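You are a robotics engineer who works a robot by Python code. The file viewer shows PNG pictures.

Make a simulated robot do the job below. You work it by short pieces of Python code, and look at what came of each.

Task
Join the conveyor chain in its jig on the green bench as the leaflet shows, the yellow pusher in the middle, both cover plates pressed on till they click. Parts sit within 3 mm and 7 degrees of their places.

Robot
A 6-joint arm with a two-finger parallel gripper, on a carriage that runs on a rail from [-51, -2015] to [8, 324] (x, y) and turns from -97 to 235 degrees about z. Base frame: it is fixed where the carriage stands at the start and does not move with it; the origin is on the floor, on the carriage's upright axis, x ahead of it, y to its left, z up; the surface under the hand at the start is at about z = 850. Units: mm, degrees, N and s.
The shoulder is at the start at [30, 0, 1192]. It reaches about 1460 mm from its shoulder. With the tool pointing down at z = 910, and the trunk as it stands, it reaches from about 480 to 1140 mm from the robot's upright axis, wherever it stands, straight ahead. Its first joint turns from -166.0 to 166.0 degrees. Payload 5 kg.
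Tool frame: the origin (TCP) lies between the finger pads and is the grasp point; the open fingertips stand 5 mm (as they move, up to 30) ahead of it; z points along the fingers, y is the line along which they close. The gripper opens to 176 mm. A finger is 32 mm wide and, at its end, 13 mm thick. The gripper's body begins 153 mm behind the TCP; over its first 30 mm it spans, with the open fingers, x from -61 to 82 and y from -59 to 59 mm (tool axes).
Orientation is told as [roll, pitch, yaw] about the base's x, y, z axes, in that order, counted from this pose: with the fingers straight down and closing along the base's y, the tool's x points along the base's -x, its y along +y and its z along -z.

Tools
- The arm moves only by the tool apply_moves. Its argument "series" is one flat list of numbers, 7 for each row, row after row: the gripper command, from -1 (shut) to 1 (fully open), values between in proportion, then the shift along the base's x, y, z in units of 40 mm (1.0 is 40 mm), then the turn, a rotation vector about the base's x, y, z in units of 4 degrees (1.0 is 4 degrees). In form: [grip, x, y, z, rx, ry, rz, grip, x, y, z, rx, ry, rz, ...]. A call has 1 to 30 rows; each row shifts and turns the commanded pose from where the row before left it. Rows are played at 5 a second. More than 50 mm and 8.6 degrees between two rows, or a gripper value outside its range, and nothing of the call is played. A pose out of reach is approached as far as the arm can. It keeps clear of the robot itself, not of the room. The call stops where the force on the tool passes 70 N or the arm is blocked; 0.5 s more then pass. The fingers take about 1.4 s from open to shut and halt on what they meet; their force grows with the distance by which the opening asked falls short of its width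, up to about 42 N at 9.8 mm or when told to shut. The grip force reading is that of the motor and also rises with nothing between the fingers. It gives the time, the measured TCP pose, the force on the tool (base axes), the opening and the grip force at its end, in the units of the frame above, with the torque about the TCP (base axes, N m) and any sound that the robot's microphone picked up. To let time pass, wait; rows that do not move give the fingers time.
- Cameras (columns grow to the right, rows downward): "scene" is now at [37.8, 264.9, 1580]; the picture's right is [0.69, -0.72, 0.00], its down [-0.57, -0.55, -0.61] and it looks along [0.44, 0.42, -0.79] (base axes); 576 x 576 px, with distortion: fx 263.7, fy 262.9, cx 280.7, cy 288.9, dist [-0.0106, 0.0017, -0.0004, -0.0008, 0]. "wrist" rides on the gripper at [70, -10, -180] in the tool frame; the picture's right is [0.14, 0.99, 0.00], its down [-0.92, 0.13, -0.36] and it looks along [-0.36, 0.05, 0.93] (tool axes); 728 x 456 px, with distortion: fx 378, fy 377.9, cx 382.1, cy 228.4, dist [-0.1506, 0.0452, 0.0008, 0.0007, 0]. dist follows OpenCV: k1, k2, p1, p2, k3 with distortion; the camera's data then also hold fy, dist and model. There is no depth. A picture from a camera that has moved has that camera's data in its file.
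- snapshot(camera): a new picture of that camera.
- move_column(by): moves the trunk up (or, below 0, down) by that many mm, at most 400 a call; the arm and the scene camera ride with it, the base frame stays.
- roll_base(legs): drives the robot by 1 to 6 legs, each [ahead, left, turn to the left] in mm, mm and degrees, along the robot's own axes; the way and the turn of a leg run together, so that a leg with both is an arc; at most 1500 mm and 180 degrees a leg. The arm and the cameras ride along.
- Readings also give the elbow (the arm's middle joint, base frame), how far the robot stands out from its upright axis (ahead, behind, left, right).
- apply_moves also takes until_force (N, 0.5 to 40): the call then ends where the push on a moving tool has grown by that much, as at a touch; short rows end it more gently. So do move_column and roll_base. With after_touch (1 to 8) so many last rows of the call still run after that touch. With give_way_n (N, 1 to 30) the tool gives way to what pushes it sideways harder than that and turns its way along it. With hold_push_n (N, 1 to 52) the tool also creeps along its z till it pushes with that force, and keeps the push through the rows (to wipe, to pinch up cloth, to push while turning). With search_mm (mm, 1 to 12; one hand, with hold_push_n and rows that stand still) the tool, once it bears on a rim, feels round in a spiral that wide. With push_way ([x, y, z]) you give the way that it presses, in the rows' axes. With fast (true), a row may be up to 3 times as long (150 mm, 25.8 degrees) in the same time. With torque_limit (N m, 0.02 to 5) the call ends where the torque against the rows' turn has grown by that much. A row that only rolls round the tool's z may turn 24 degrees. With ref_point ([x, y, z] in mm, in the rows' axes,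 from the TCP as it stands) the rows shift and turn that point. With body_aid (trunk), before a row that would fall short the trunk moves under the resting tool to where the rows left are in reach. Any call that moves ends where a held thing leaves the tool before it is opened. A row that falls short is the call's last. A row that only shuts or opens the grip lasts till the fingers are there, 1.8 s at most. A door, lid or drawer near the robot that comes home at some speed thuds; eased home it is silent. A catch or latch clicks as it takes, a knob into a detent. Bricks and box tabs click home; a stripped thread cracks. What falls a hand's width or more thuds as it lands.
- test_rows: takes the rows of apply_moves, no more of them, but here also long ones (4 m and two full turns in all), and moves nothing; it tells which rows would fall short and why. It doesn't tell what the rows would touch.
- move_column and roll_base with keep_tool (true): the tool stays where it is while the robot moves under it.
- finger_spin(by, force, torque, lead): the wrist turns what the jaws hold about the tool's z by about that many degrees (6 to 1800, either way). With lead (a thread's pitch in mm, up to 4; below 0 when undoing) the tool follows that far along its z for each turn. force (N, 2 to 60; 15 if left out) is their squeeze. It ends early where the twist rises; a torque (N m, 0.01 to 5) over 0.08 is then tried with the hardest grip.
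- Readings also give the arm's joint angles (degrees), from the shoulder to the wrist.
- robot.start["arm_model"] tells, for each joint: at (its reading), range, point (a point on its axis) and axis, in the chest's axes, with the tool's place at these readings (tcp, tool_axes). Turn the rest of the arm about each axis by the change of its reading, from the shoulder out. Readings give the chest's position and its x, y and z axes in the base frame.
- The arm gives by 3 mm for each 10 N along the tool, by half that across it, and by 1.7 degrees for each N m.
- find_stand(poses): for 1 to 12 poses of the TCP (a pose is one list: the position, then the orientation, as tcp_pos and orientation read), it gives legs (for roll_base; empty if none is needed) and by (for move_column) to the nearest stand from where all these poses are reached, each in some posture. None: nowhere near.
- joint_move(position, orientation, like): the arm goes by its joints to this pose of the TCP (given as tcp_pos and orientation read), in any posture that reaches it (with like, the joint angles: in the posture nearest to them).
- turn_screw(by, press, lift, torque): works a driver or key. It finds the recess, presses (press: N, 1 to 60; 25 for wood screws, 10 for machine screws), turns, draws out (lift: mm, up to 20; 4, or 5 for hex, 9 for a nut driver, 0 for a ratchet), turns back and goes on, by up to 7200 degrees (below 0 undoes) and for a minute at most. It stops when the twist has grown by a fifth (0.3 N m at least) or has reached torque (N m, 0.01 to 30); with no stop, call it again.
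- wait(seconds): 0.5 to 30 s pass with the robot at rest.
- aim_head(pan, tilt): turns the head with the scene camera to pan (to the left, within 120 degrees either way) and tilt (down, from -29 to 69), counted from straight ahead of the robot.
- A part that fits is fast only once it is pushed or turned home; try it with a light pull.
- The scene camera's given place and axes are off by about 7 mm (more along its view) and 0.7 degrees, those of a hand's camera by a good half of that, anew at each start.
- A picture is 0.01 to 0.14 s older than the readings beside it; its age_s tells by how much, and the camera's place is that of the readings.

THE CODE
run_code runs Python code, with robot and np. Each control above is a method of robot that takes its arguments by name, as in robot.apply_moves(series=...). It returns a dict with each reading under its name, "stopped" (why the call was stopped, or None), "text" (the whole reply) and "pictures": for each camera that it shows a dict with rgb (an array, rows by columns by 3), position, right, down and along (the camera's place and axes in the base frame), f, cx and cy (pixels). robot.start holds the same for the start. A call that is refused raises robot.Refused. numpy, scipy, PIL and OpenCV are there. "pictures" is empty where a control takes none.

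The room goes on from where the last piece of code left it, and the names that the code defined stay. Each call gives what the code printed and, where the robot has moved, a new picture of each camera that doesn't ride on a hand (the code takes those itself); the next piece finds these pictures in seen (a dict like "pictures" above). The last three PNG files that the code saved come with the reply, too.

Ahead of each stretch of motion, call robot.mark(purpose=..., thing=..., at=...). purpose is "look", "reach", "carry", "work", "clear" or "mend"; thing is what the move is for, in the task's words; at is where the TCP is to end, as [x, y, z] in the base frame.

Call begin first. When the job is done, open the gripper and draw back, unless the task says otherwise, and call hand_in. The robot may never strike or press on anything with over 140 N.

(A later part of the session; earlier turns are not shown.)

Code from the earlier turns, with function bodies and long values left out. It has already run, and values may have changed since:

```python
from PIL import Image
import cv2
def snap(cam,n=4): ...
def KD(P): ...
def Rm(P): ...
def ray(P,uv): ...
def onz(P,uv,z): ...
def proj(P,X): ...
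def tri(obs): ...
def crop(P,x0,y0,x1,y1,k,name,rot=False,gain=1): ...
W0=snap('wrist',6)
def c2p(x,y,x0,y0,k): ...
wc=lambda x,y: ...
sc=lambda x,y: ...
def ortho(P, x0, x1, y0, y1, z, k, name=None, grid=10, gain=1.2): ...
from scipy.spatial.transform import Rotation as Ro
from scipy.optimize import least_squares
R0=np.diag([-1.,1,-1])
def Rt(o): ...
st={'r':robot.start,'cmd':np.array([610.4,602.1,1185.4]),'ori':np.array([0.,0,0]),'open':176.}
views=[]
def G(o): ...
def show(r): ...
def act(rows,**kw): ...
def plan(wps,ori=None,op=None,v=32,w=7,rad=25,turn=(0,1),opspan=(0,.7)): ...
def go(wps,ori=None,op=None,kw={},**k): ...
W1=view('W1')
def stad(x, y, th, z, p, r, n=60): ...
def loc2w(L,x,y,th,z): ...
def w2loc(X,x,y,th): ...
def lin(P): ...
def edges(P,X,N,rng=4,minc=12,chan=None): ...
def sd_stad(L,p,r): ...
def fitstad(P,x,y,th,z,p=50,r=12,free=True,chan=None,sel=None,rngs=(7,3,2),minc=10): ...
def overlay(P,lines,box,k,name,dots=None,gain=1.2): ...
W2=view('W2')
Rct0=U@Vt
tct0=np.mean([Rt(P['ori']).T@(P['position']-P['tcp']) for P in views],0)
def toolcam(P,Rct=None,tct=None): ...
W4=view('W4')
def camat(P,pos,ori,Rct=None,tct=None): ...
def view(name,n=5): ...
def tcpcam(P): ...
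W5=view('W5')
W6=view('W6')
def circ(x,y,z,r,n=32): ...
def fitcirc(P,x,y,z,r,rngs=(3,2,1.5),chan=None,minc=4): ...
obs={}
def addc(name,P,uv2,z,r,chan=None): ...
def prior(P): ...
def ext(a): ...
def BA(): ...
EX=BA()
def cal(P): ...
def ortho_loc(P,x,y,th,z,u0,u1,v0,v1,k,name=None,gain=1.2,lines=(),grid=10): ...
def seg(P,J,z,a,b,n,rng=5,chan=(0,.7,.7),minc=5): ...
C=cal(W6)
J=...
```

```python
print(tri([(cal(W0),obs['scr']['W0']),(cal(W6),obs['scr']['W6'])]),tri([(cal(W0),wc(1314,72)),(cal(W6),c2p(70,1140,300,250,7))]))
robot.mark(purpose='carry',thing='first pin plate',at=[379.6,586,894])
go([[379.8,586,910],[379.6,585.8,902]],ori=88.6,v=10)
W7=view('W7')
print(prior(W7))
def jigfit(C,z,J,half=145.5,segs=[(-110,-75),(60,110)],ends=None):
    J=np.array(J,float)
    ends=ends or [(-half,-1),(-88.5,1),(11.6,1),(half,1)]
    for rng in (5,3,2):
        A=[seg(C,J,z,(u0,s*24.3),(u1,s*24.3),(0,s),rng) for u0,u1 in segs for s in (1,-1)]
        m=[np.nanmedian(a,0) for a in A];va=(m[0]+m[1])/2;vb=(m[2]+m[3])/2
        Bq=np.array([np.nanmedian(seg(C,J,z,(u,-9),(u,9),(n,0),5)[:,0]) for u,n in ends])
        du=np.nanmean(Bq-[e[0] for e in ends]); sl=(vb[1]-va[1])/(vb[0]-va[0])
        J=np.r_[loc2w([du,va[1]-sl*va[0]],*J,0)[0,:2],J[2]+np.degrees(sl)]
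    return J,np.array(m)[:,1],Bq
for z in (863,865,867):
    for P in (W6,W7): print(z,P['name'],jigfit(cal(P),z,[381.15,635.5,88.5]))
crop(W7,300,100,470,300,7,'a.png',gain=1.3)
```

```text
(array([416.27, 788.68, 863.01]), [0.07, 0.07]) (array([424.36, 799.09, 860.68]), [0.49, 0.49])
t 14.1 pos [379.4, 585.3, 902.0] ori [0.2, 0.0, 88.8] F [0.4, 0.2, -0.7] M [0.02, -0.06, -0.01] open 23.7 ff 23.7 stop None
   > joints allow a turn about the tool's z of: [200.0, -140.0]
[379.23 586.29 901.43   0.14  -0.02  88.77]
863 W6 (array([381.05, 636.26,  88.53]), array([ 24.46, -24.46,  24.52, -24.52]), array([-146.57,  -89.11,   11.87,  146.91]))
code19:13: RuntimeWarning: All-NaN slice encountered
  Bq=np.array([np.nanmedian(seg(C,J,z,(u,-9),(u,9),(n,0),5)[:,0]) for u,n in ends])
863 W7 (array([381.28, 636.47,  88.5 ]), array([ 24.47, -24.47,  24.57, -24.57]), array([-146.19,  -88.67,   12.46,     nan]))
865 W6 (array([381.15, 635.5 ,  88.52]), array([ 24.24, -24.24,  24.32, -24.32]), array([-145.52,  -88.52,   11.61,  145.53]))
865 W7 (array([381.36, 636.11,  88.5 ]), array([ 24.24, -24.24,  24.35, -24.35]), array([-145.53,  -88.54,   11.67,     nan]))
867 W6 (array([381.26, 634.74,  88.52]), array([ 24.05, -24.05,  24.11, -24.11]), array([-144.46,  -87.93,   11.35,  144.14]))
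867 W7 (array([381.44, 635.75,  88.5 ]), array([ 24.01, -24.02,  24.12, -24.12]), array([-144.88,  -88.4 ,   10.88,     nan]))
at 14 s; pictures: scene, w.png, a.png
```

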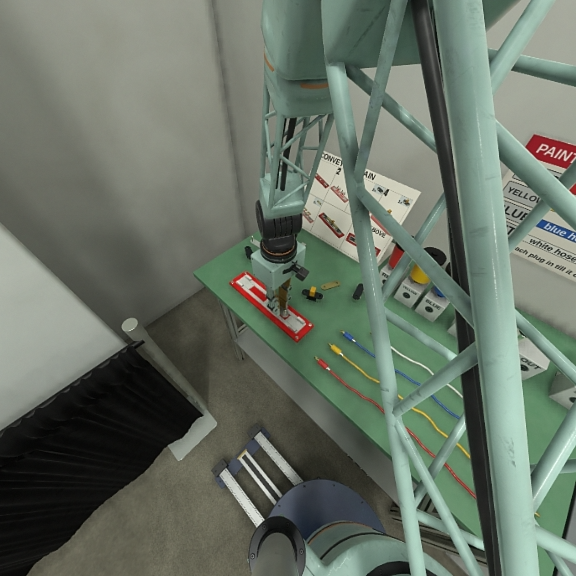

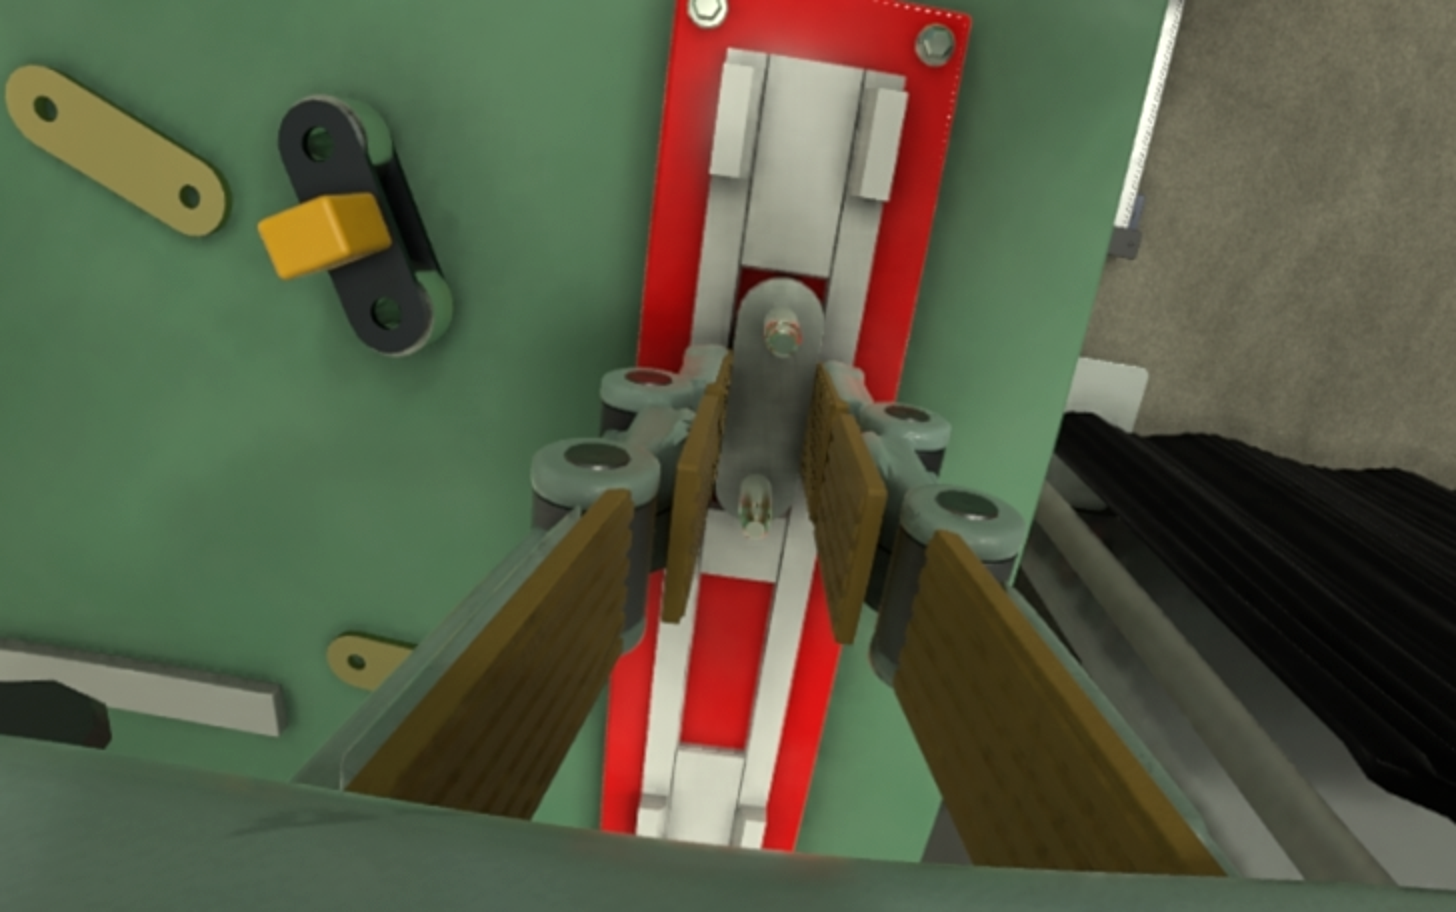

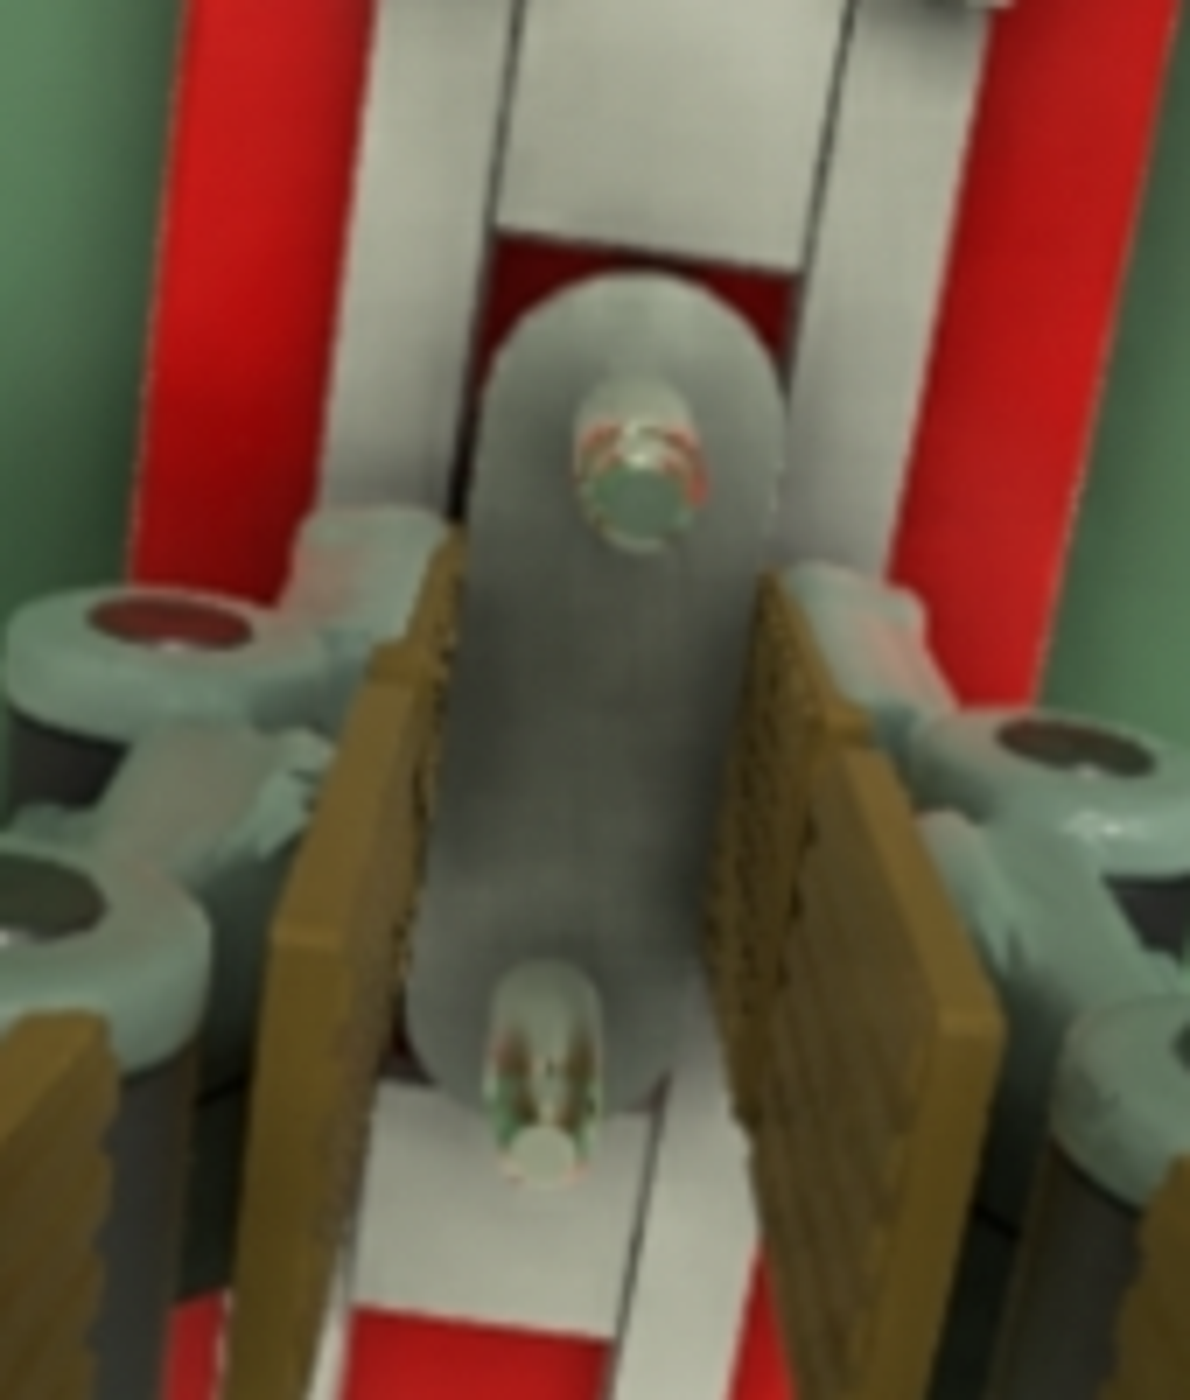

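```python
def down(dxy,dyaw,steps,f=3,**kw):
    g=G(st['open']);rows=[[g,0,0,-s/40,0,0,0] for s in steps]
    rows[0][1]=dxy[0]/40;rows[0][2]=dxy[1]/40;rows[0][6]=dyaw/4
    r=act(rows,until_force=f,**kw)
    st['cmd']=st['cmd']+[dxy[0],dxy[1],-sum(steps)];st['ori']=st['ori']+[0,0,dyaw]
    if r['stopped']:
        p=robot.snapshot(camera='wrist')['pictures']['wrist'];st['cmd'][2]=(r['tcp_pos'][2]+tcpcam(p)[2])/2
    return r
down([.6,.55],-.2,[2,2]+[1]*8)
W8=view('W8');print(prior(W8),jigfit(cal(W8),865,[381.3,636,88.5]))
crop(W8,300,100,470,300,7,'a.png',gain=1.3)
```

```text
t 16.4 pos [380.2, 585.8, 894.5] ori [0.2, 0.0, 88.3] F [-0.6, -0.5, 0.4] M [0.03, -0.03, 0.02] open 23.7 ff 23.5 stop stopped in row 9: the force on the tool changed by as much as was asked; the commanded pose now lies on the row's line, as far along as the tool got
   > joints allow a turn about the tool's z of: [200.0, -140.0]
   > stopped in row 9: the force on the tool changed by as much as was asked; the commanded pose now lies on the row's line, as far along as the tool got
[380.37 586.44 893.98   0.11  -0.04  88.3 ] (array([380.69, 635.72,  88.53]), array([ 24.22, -24.22,  24.31, -24.31]), array([-145.5 ,  -88.57,   11.67,     nan]))
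at 16 s; pictures: scene, w.png, a.png
```

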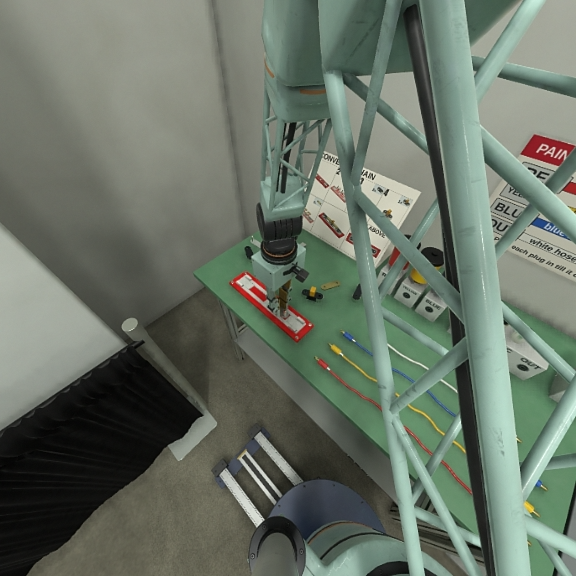

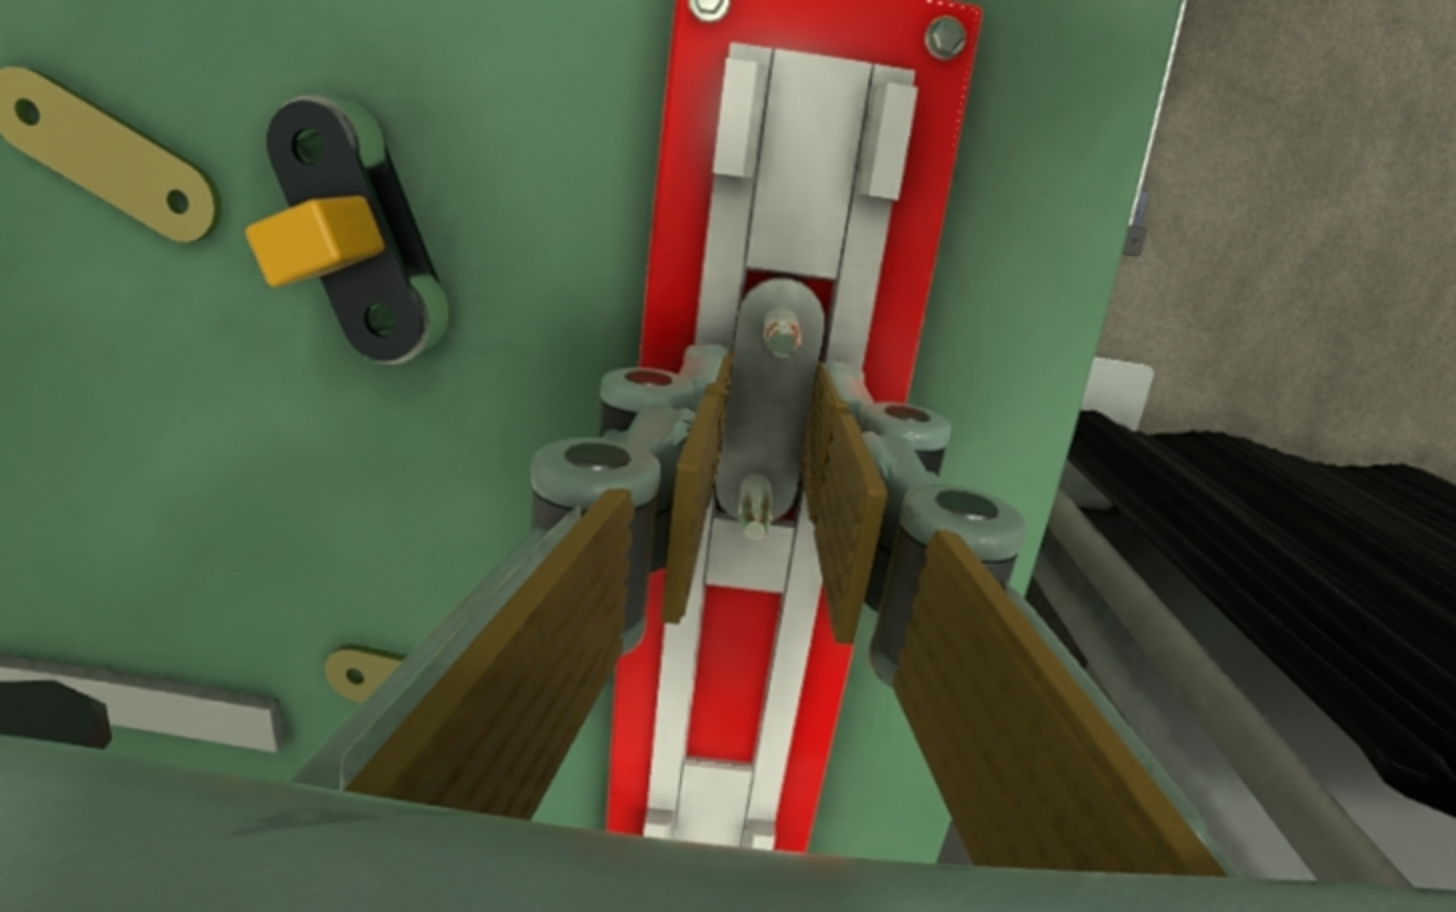

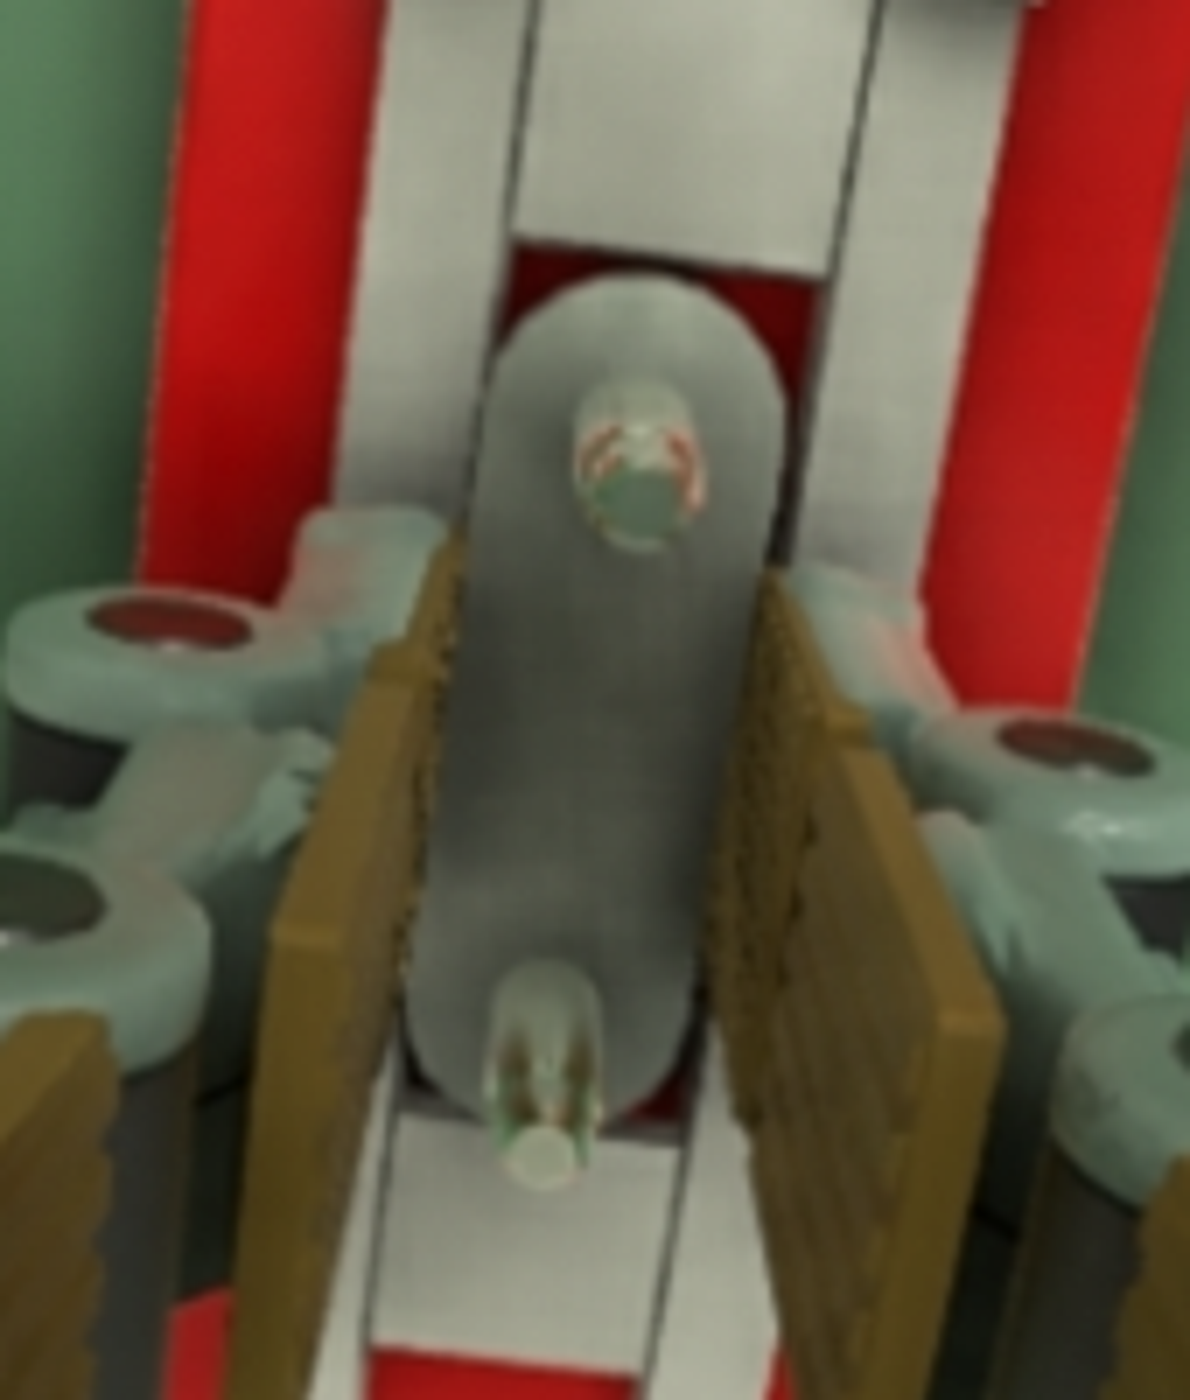

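```python
def handcam(P): return camat(P,[0,0,0],[0,0,0],*ext(EX))
def hand2w(P,h):
    p=P.get('pose',prior(P));return p[:3]+Ro.from_euler('xyz',p[3:],degrees=True).apply(h)
def rel(P,held,hyaw,u,**k):
    J,a,b=jigfit(cal(P),865,[381.1,635.8,88.5],**k);X=hand2w(P,held);T=loc2w([u,0],*J,0)[0]
    print('J',J,a,b,'held',X,'need',T[:2]-X[:2],'dyaw',round(J[2]-prior(P)[5]-hyaw,2),'act-cmd',prior(P)[:2]-J[:2]+[381.1,635.8]-P['cmd'][:2])
    return T[:2]-X[:2],J[2]-prior(P)[5]-hyaw
for P in (W6,W7,W8): rel(P,[-.8,-.23,-26.5],-.05,-50)
act([[G(18),-1/40,0,0,0,0,.1/4]]);st['cmd']+=[-1,0,0];st['ori'][2]+=.1
W9=view('W9');rel(W9,[-.8,-.23,-26.5],-.05,-50)
crop(W9,300,100,470,300,7,'a.png',gain=1.3)
```

```text
J [381.15 635.5   88.52] [ 24.24 -24.24  24.32 -24.32] [-145.52  -88.51   11.61  145.53] held [384.54 588.77 895.54] need [-4.68 -3.26] dyaw -0.21 act-cmd [0.32 1.8 ]
J [381.36 636.11  88.5 ] [ 24.24 -24.24  24.35 -24.35] [-145.53  -88.54   11.67     nan] held [379.38 585.5  874.93] need [0.67 0.63] dyaw -0.22 act-cmd [-0.63  0.18]
J [380.69 635.72  88.53] [ 24.22 -24.23  24.31 -24.31] [-145.5   -88.57   11.67     nan] held [380.52 585.65 867.48] need [-1.12  0.09] dyaw 0.28 act-cmd [0.58 0.16]
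t 16.8 pos [380.2, 586.4, 894.1] ori [0.0, 0.0, 88.3] F [-0.5, -0.3, 0.4] M [-0.06, -0.03, 0.0] open 23.7 ff 23.3 stop None
   > joints allow a turn about the tool's z of: [200.0, -140.0]
J [381.49 636.03  88.5 ] [ 24.23 -24.23  24.31 -24.31] [-145.5   -88.54   11.64     nan] held [379.93 585.92 867.46] need [0.25 0.13] dyaw 0.25 act-cmd [0.11 0.14]
at 17 s; pictures: scene, w.png, a.png
```

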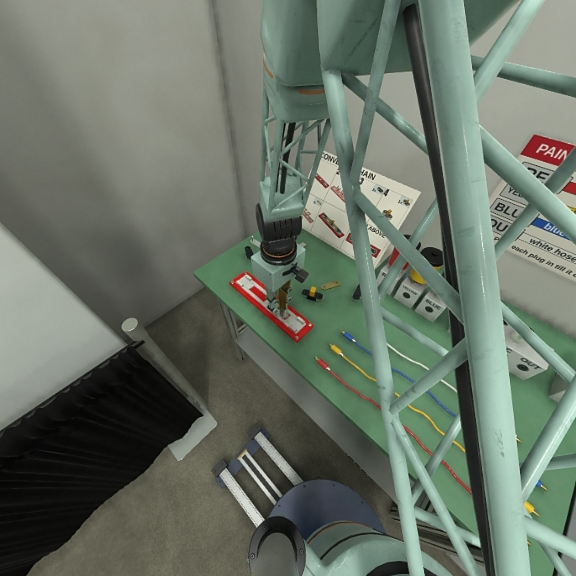

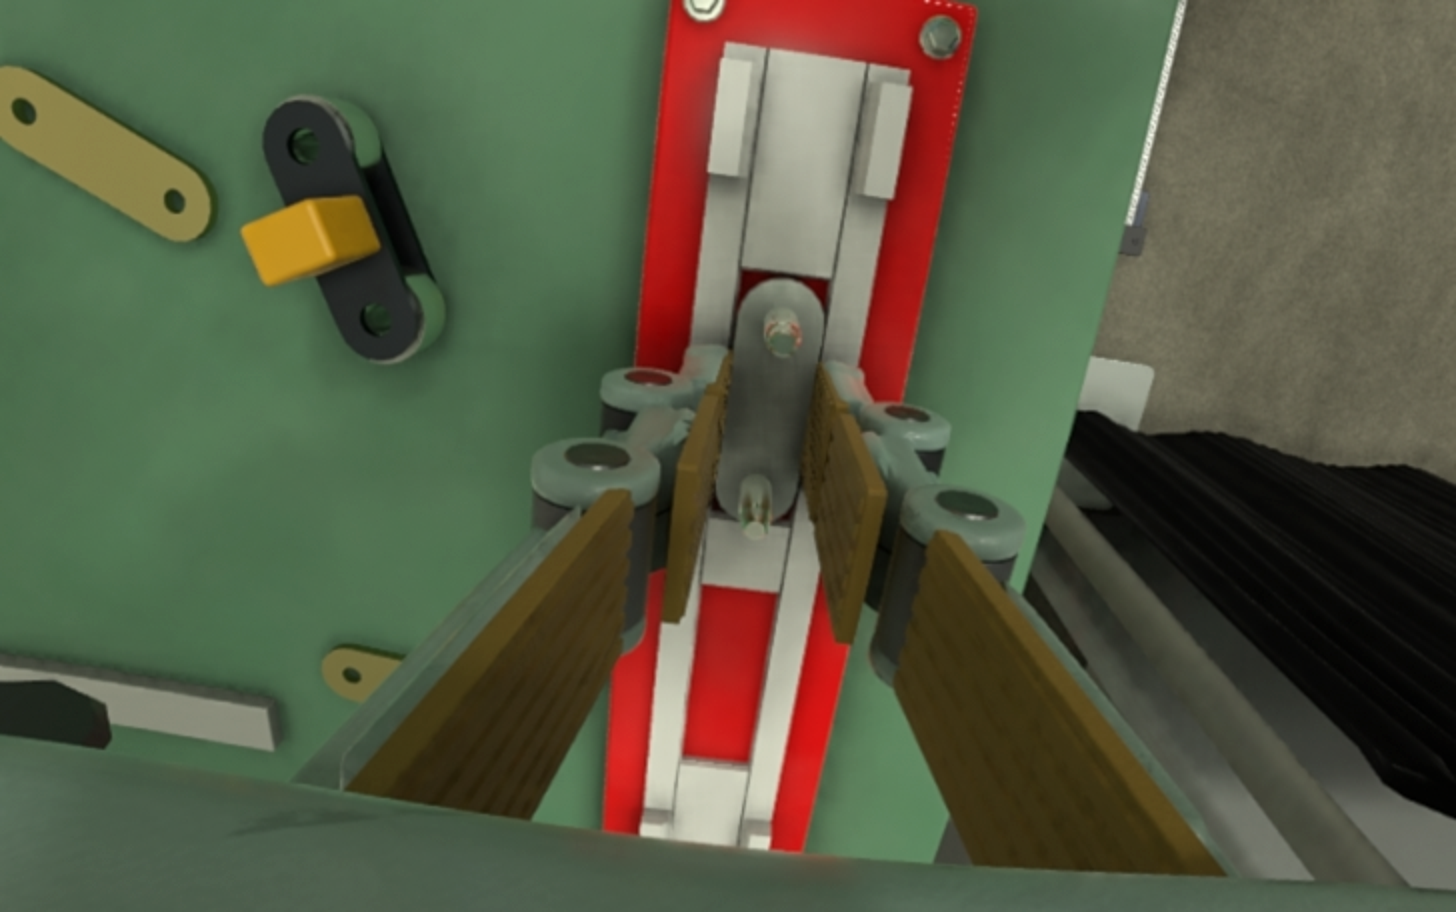

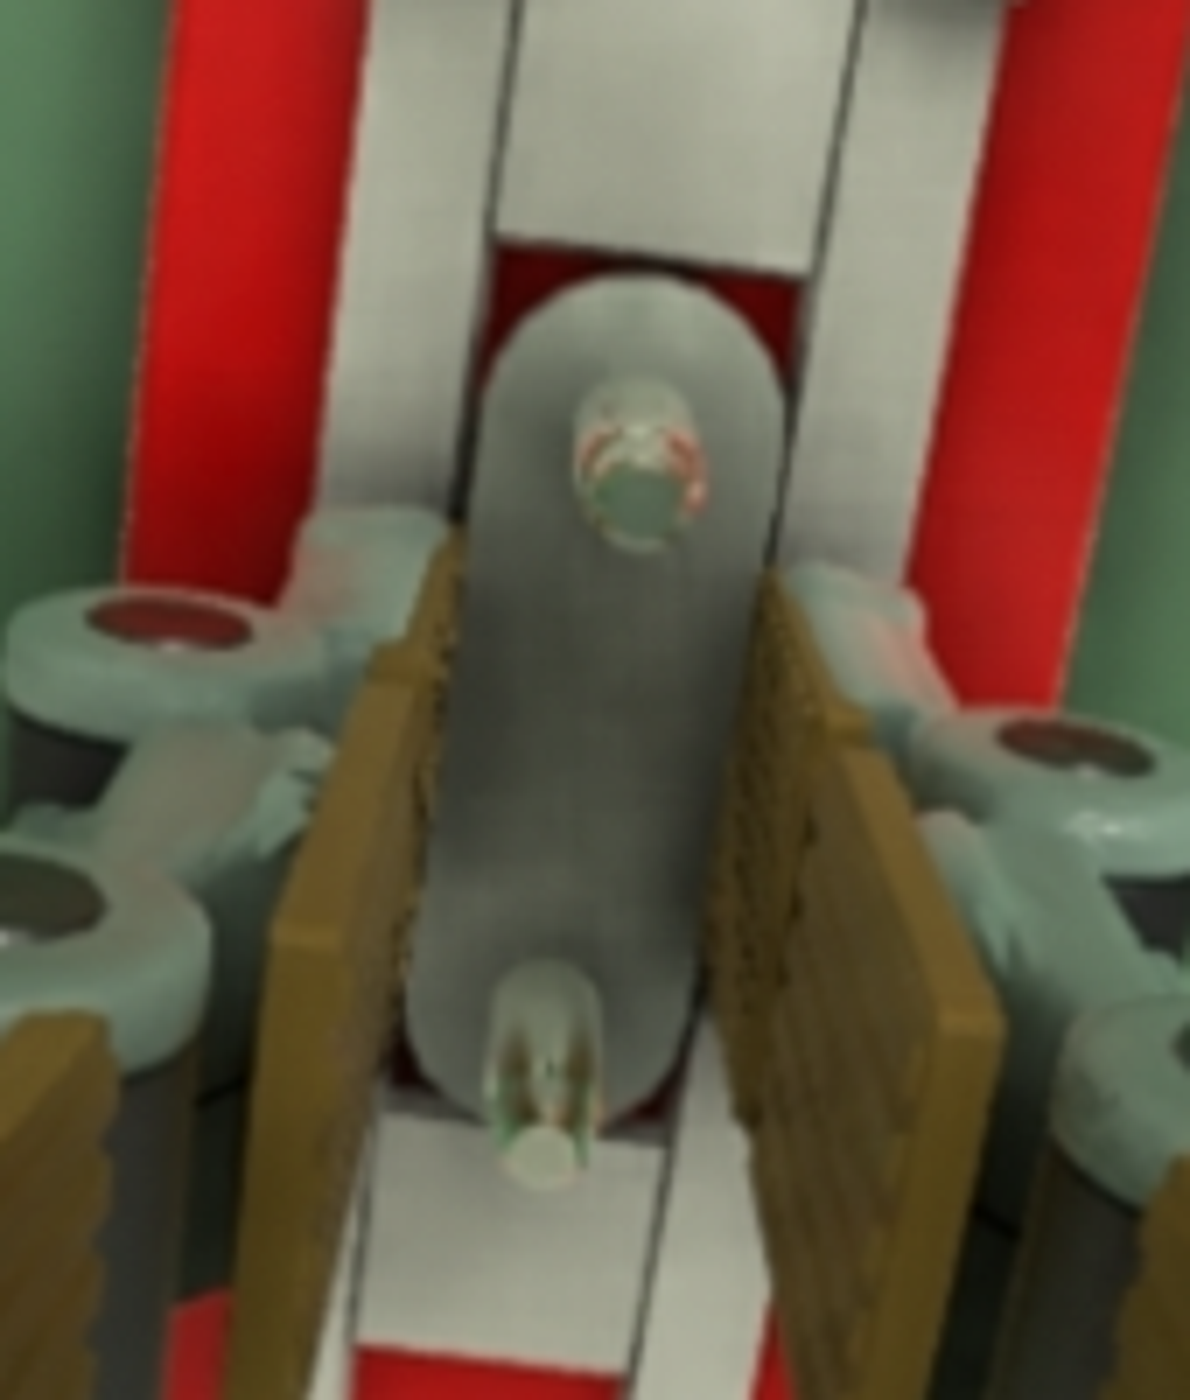

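```python
robot.mark(purpose='clear',thing='first pin plate',at=[379.5,586,945])
act([[G(34),0,0,0,0,0,0]]);st['open']=34
W10=view('W10');C=cal(W10);J=jigfit(C,865,[381.1,635.8,88.5])[0]
for z in (864,865,867):
    q=fitstad(C,379.8,585.8,88.5,z,rngs=(2,1.5),chan=(0,.7,.7),minc=3)[0];print(z,q,w2loc([*q[:2],0],*J))
crop(W10,300,100,470,300,7,'a.png',gain=1.3)
C0=cal(W0)
print('pinA',fitstad(C0,560.5,876.5,92,853,rngs=(4,2,2))[::2])
print('cov1',fitstad(C0,498,713,-7,853,rngs=(4,2,2))[::2])
dk=(-.2,-.9,-.3)
for z in (868,872,876):
    print(z)
    for P,a,b in [(W0,(1144,136),(1198,184)),(W0,(509,224),(524,301)),(W1,(548,160),(571,273)),(W2,(509,86),(548,260)),(W5,(465,58),(514,263)),(W0,(663,106),(741,83)),(W6,(372,133),(432,290)),(W9,(303,146),(376,318))]:
        C=cal(P);A,B=onz(C,np.array([a,b])/2-.25,z);m=(A+B)/2
        print(P['name'],fitstad(C,m[0],m[1],np.degrees(np.arctan2(*(B-A)[1::-1])),z,chan=dk,rngs=(3,2),minc=4)[::2])
```

```text
t 17.3 pos [379.4, 586.9, 895.7] ori [0.1, 0.1, 88.4] F [-0.1, 0.8, 0.0] M [0.02, 0.04, 0.05] open 34.2 ff 0.0 stop None
   > mean force: [-0.35, -0.56, 1.19]
   > joints allow a turn about the tool's z of: [200.0, -140.0]
864 [378.75 586.34  88.52  50.76  11.93] [[-49.68   0.47]]
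865 [378.79 586.04  88.52  50.52  11.88] [[-49.98   0.42]]
867 [378.87 585.44  88.52  50.04  11.76] [[-50.57   0.32]]
pinA (array([559.57, 877.72,  92.41,  49.68,  12.  ]), np.float64(0.09480726441185983))
cov1 (array([497.84, 713.26,  -6.4 ,  49.68,  12.08]), np.float64(0.07077962080431188))
868
W0 (array([492.29, 851.29,  64.43,  49.84,  12.38]), np.float64(0.19675267995313206))
W0 (array([621.38, 438.69,  13.78,  48.22,  12.36]), np.float64(0.15363636655674284))
W1 (array([621.46, 438.47,  14.07,  49.18,  12.24]), np.float64(0.09216991373879768))
W2 (array([621.31, 438.34,  14.32,  49.68,  12.27]), np.float64(0.11453147679332698))
W5 (array([621.42, 438.29,  14.36,  49.65,  12.36]), np.float64(0.13165926831795893))
W0 (array([502.85, 547.4 , 112.52,  49.78,  11.32]), np.float64(0.08697753910123218))
W6 (array([503.39, 547.35, 113.1 ,  48.74,  12.79]), np.float64(0.15554349895707276))
W9 (array([504.64, 548.19, 112.78,  50.36,  12.13]), np.float64(0.06691816087820524))
872
W0 (array([492.73, 849.21,  64.43,  49.43,  12.28]), np.float64(0.19100994239166802))
W0 (array([620.79, 439.92,  13.78,  47.84,  12.26]), np.float64(0.15639682005031652))
W1 (array([621.16, 439.49,  14.07,  48.61,  12.1 ]), np.float64(0.09127804069054868))
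W2 (array([621.26, 439.53,  14.32,  48.81,  12.06]), np.float64(0.11176631687376659))
W5 (array([621.39, 439.73,  14.32,  48.57,  12.14]), np.float64(0.11700145855679445))
W0 (array([503.2 , 547.76, 112.52,  49.38,  11.23]), np.float64(0.0864332712252125))
W6 (array([501.54, 546.99, 113.14,  47.94,  12.56]), np.float64(0.16628842328998594))
W9 (array([502.39, 547.7 , 112.78,  49.39,  11.89]), np.float64(0.0674226982507431))
876
W0 (array([493.17, 847.13,  64.43,  49.03,  12.18]), np.float64(0.18801159144159563))
W0 (array([620.19, 441.15,  13.78,  47.45,  12.16]), np.float64(0.15778407098573588))
W1 (array([620.87, 440.52,  14.07,  48.04,  11.96]), np.float64(0.08533271591469838))
W2 (array([621.22, 440.73,  14.32,  47.94,  11.84]), np.float64(0.10931358723184026))
W5 (array([621.38, 441.14,  14.33,  47.55,  11.88]), np.float64(0.10986316497763049))
W0 (array([503.55, 548.12, 112.52,  48.98,  11.14]), np.float64(0.08496862623424484))
W6 (array([499.68, 546.61, 113.15,  47.11,  12.34]), np.float64(0.16407307749249345))
W9 (array([500.14, 547.21, 112.78,  48.42,  11.66]), np.float64(0.06594227669108754))
at 17 s; pictures: scene, w.png, a.png
```

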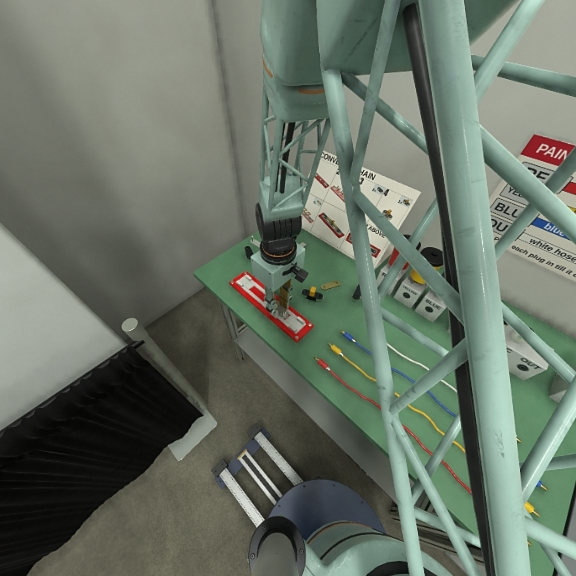

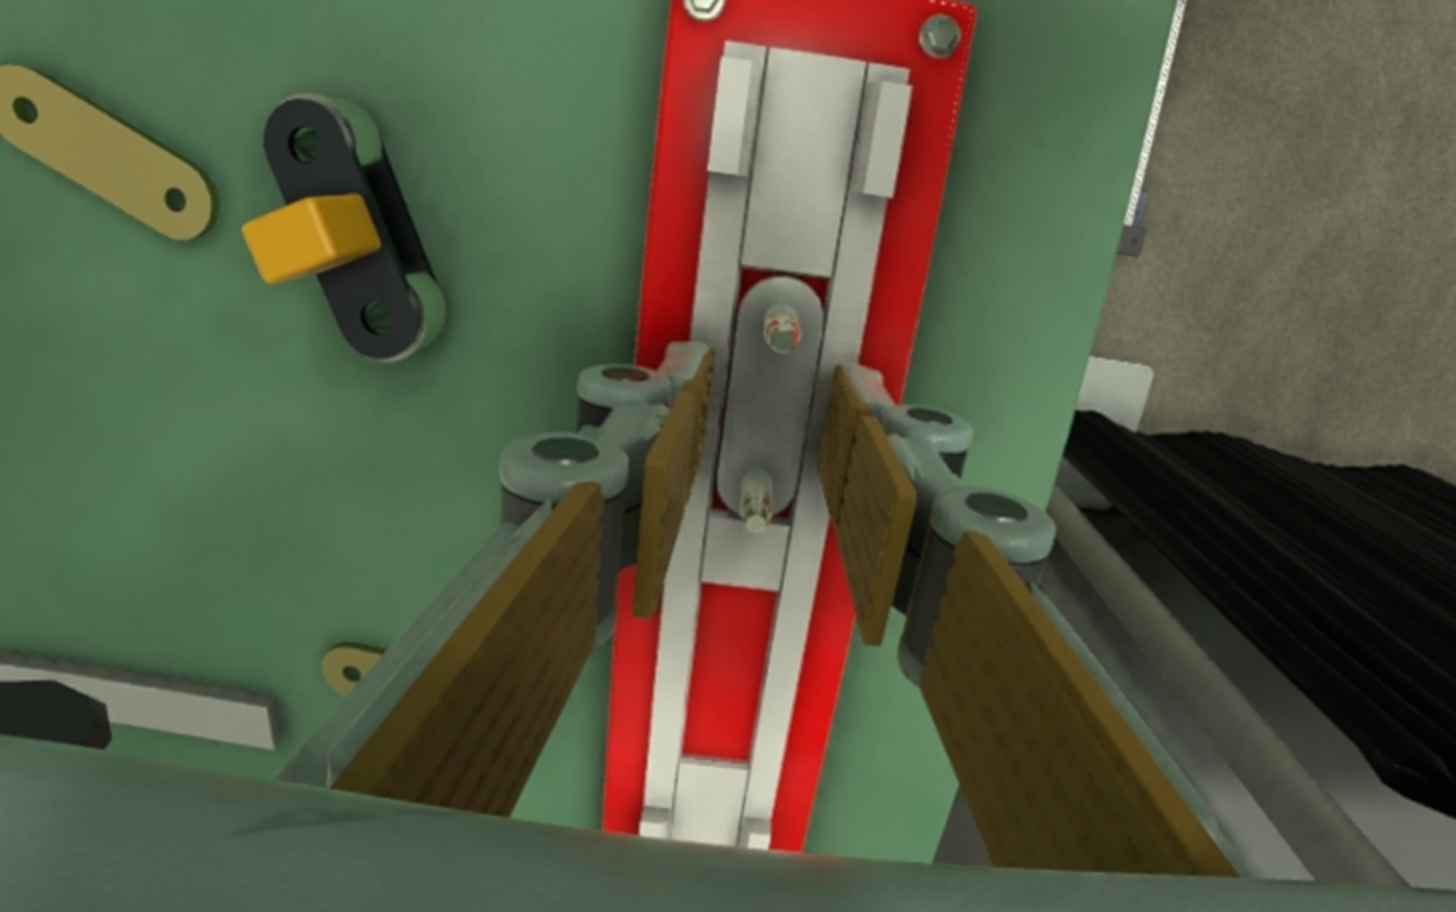

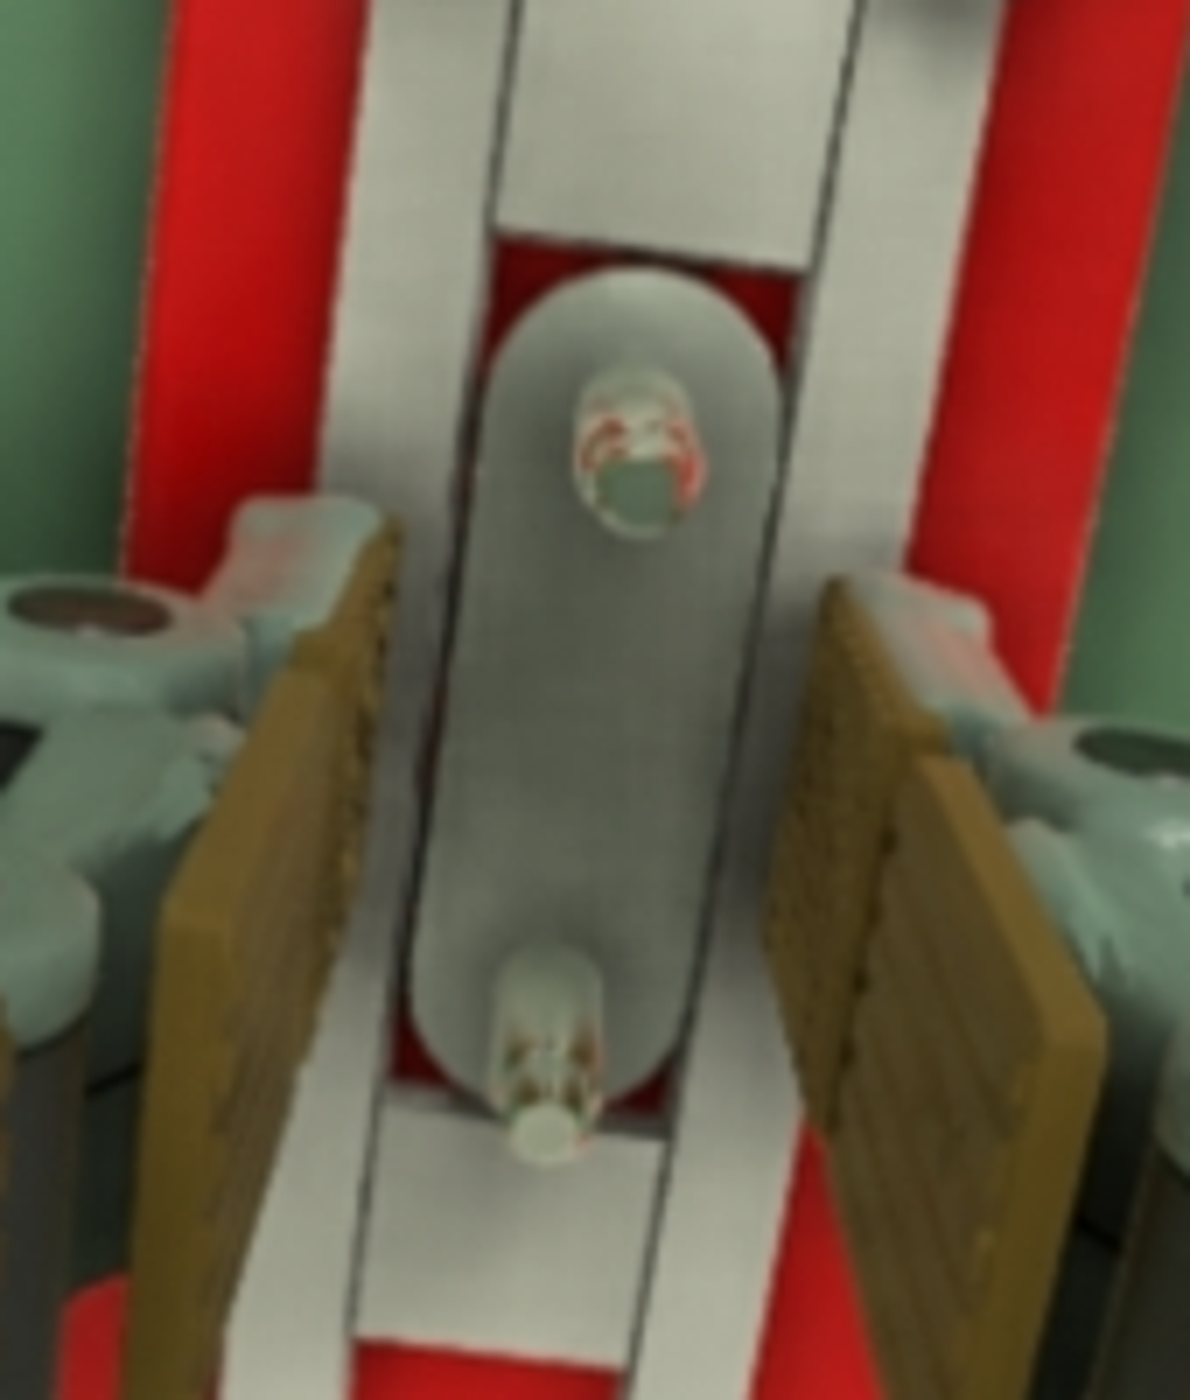

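```python
robot.mark(purpose='reach',thing='second pin plate',at=[559.6,877.7,880])
go([[380,588,945],[556,870,945],[559.6,877.7,900]],ori=92.4,op=38,rad=30,v=38)
W11=view('W11');print(prior(W11))
for z in (852,854): print(fitstad(cal(W11),559.6,877.7,92.4,z,rngs=(5,2,2))[::2])
```

```text
t 20.6 pos [558.5, 878.2, 899.9] ori [0.0, 0.3, 92.4] F [1.1, 0.0, -0.4] M [-0.01, -0.01, -0.02] open 37.2 ff 0.1 stop None
   > joints allow a turn about the tool's z of: [200.0, -130.0]
[558.68 878.03 899.66   0.03   0.26  92.35]
(array([559.41, 878.5 ,  92.47,  49.99,  12.01]), np.float64(0.06015719770678718))
(array([559.52, 877.95,  92.47,  49.55,  11.91]), np.float64(0.059694766498266105))
at 21 s; pictures: scene, w.png
```

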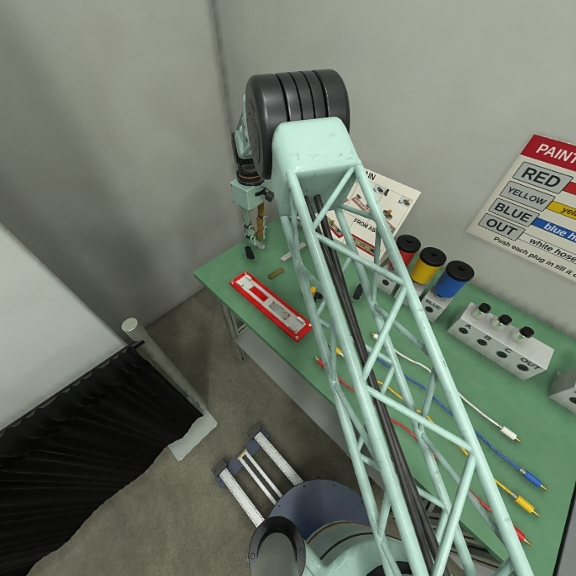

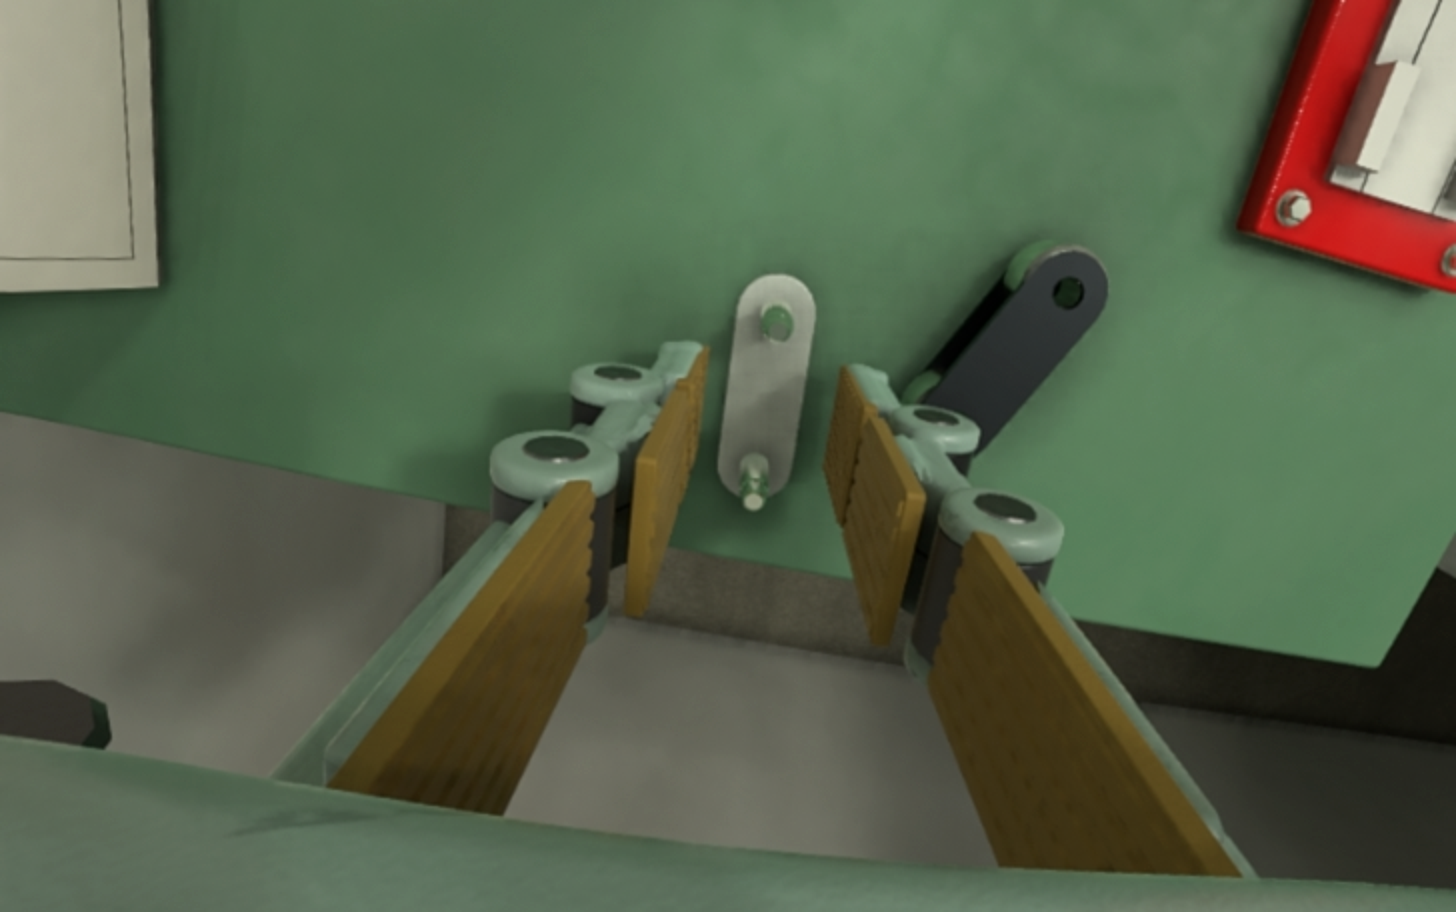

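```python
st['open']=33
down([.2,.5],.1,[5,5,5,3]+[1]*6)
W12=view('W12');print(prior(W12),fitstad(handcam(W12),0,0,0,-26,rngs=(4,2,2))[::2])
if st['r']['stopped'] and st['cmd'][2]<881:
    act([[G(29),0,0,.6/40,0,0,0],[G(18),0,0,0,0,0,0]]);st['cmd'][2]+=.6;st['open']=18
    W13=view('W13');print(prior(W13),fitstad(handcam(W13),0,0,0,-26.5,rngs=(4,2,2),minc=4)[::2])
    crop(W13,300,100,470,300,7,'a.png',gain=1.3)
```

```text
t 22.8 pos [558.5, 878.1, 878.9] ori [0.0, 0.2, 92.4] F [0.0, -0.3, -0.1] M [-0.03, -0.02, 0.02] open 33.0 ff 0.1 stop stopped in row 9: the force on the tool changed by as much as was asked; the commanded pose now lies on the row's line, as far along as the tool got
   > joints allow a turn about the tool's z of: [200.0, -130.0]
   > stopped in row 9: the force on the tool changed by as much as was asked; the commanded pose now lies on the row's line, as far along as the tool got
[558.79 878.07 878.52  -0.     0.18  92.32] (array([-0.53, -0.39,  0.19, 49.92, 11.99]), np.float64(0.05614989930229797))
t 23.7 pos [559.7, 877.2, 881.4] ori [-0.1, 0.2, 92.4] F [-0.3, -0.1, 3.5] M [0.02, 0.0, -0.02] open 18.5 ff 0.1 stop None
   > joints allow a turn about the tool's z of: [200.0, -130.0]
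[559.16 878.04 880.83  -0.09   0.17  92.42] (array([-0.72, -0.5 ,  0.05, 49.55, 11.83]), np.float64(0.11196217158619959))
at 24 s; pictures: scene, w.png, a.png
```

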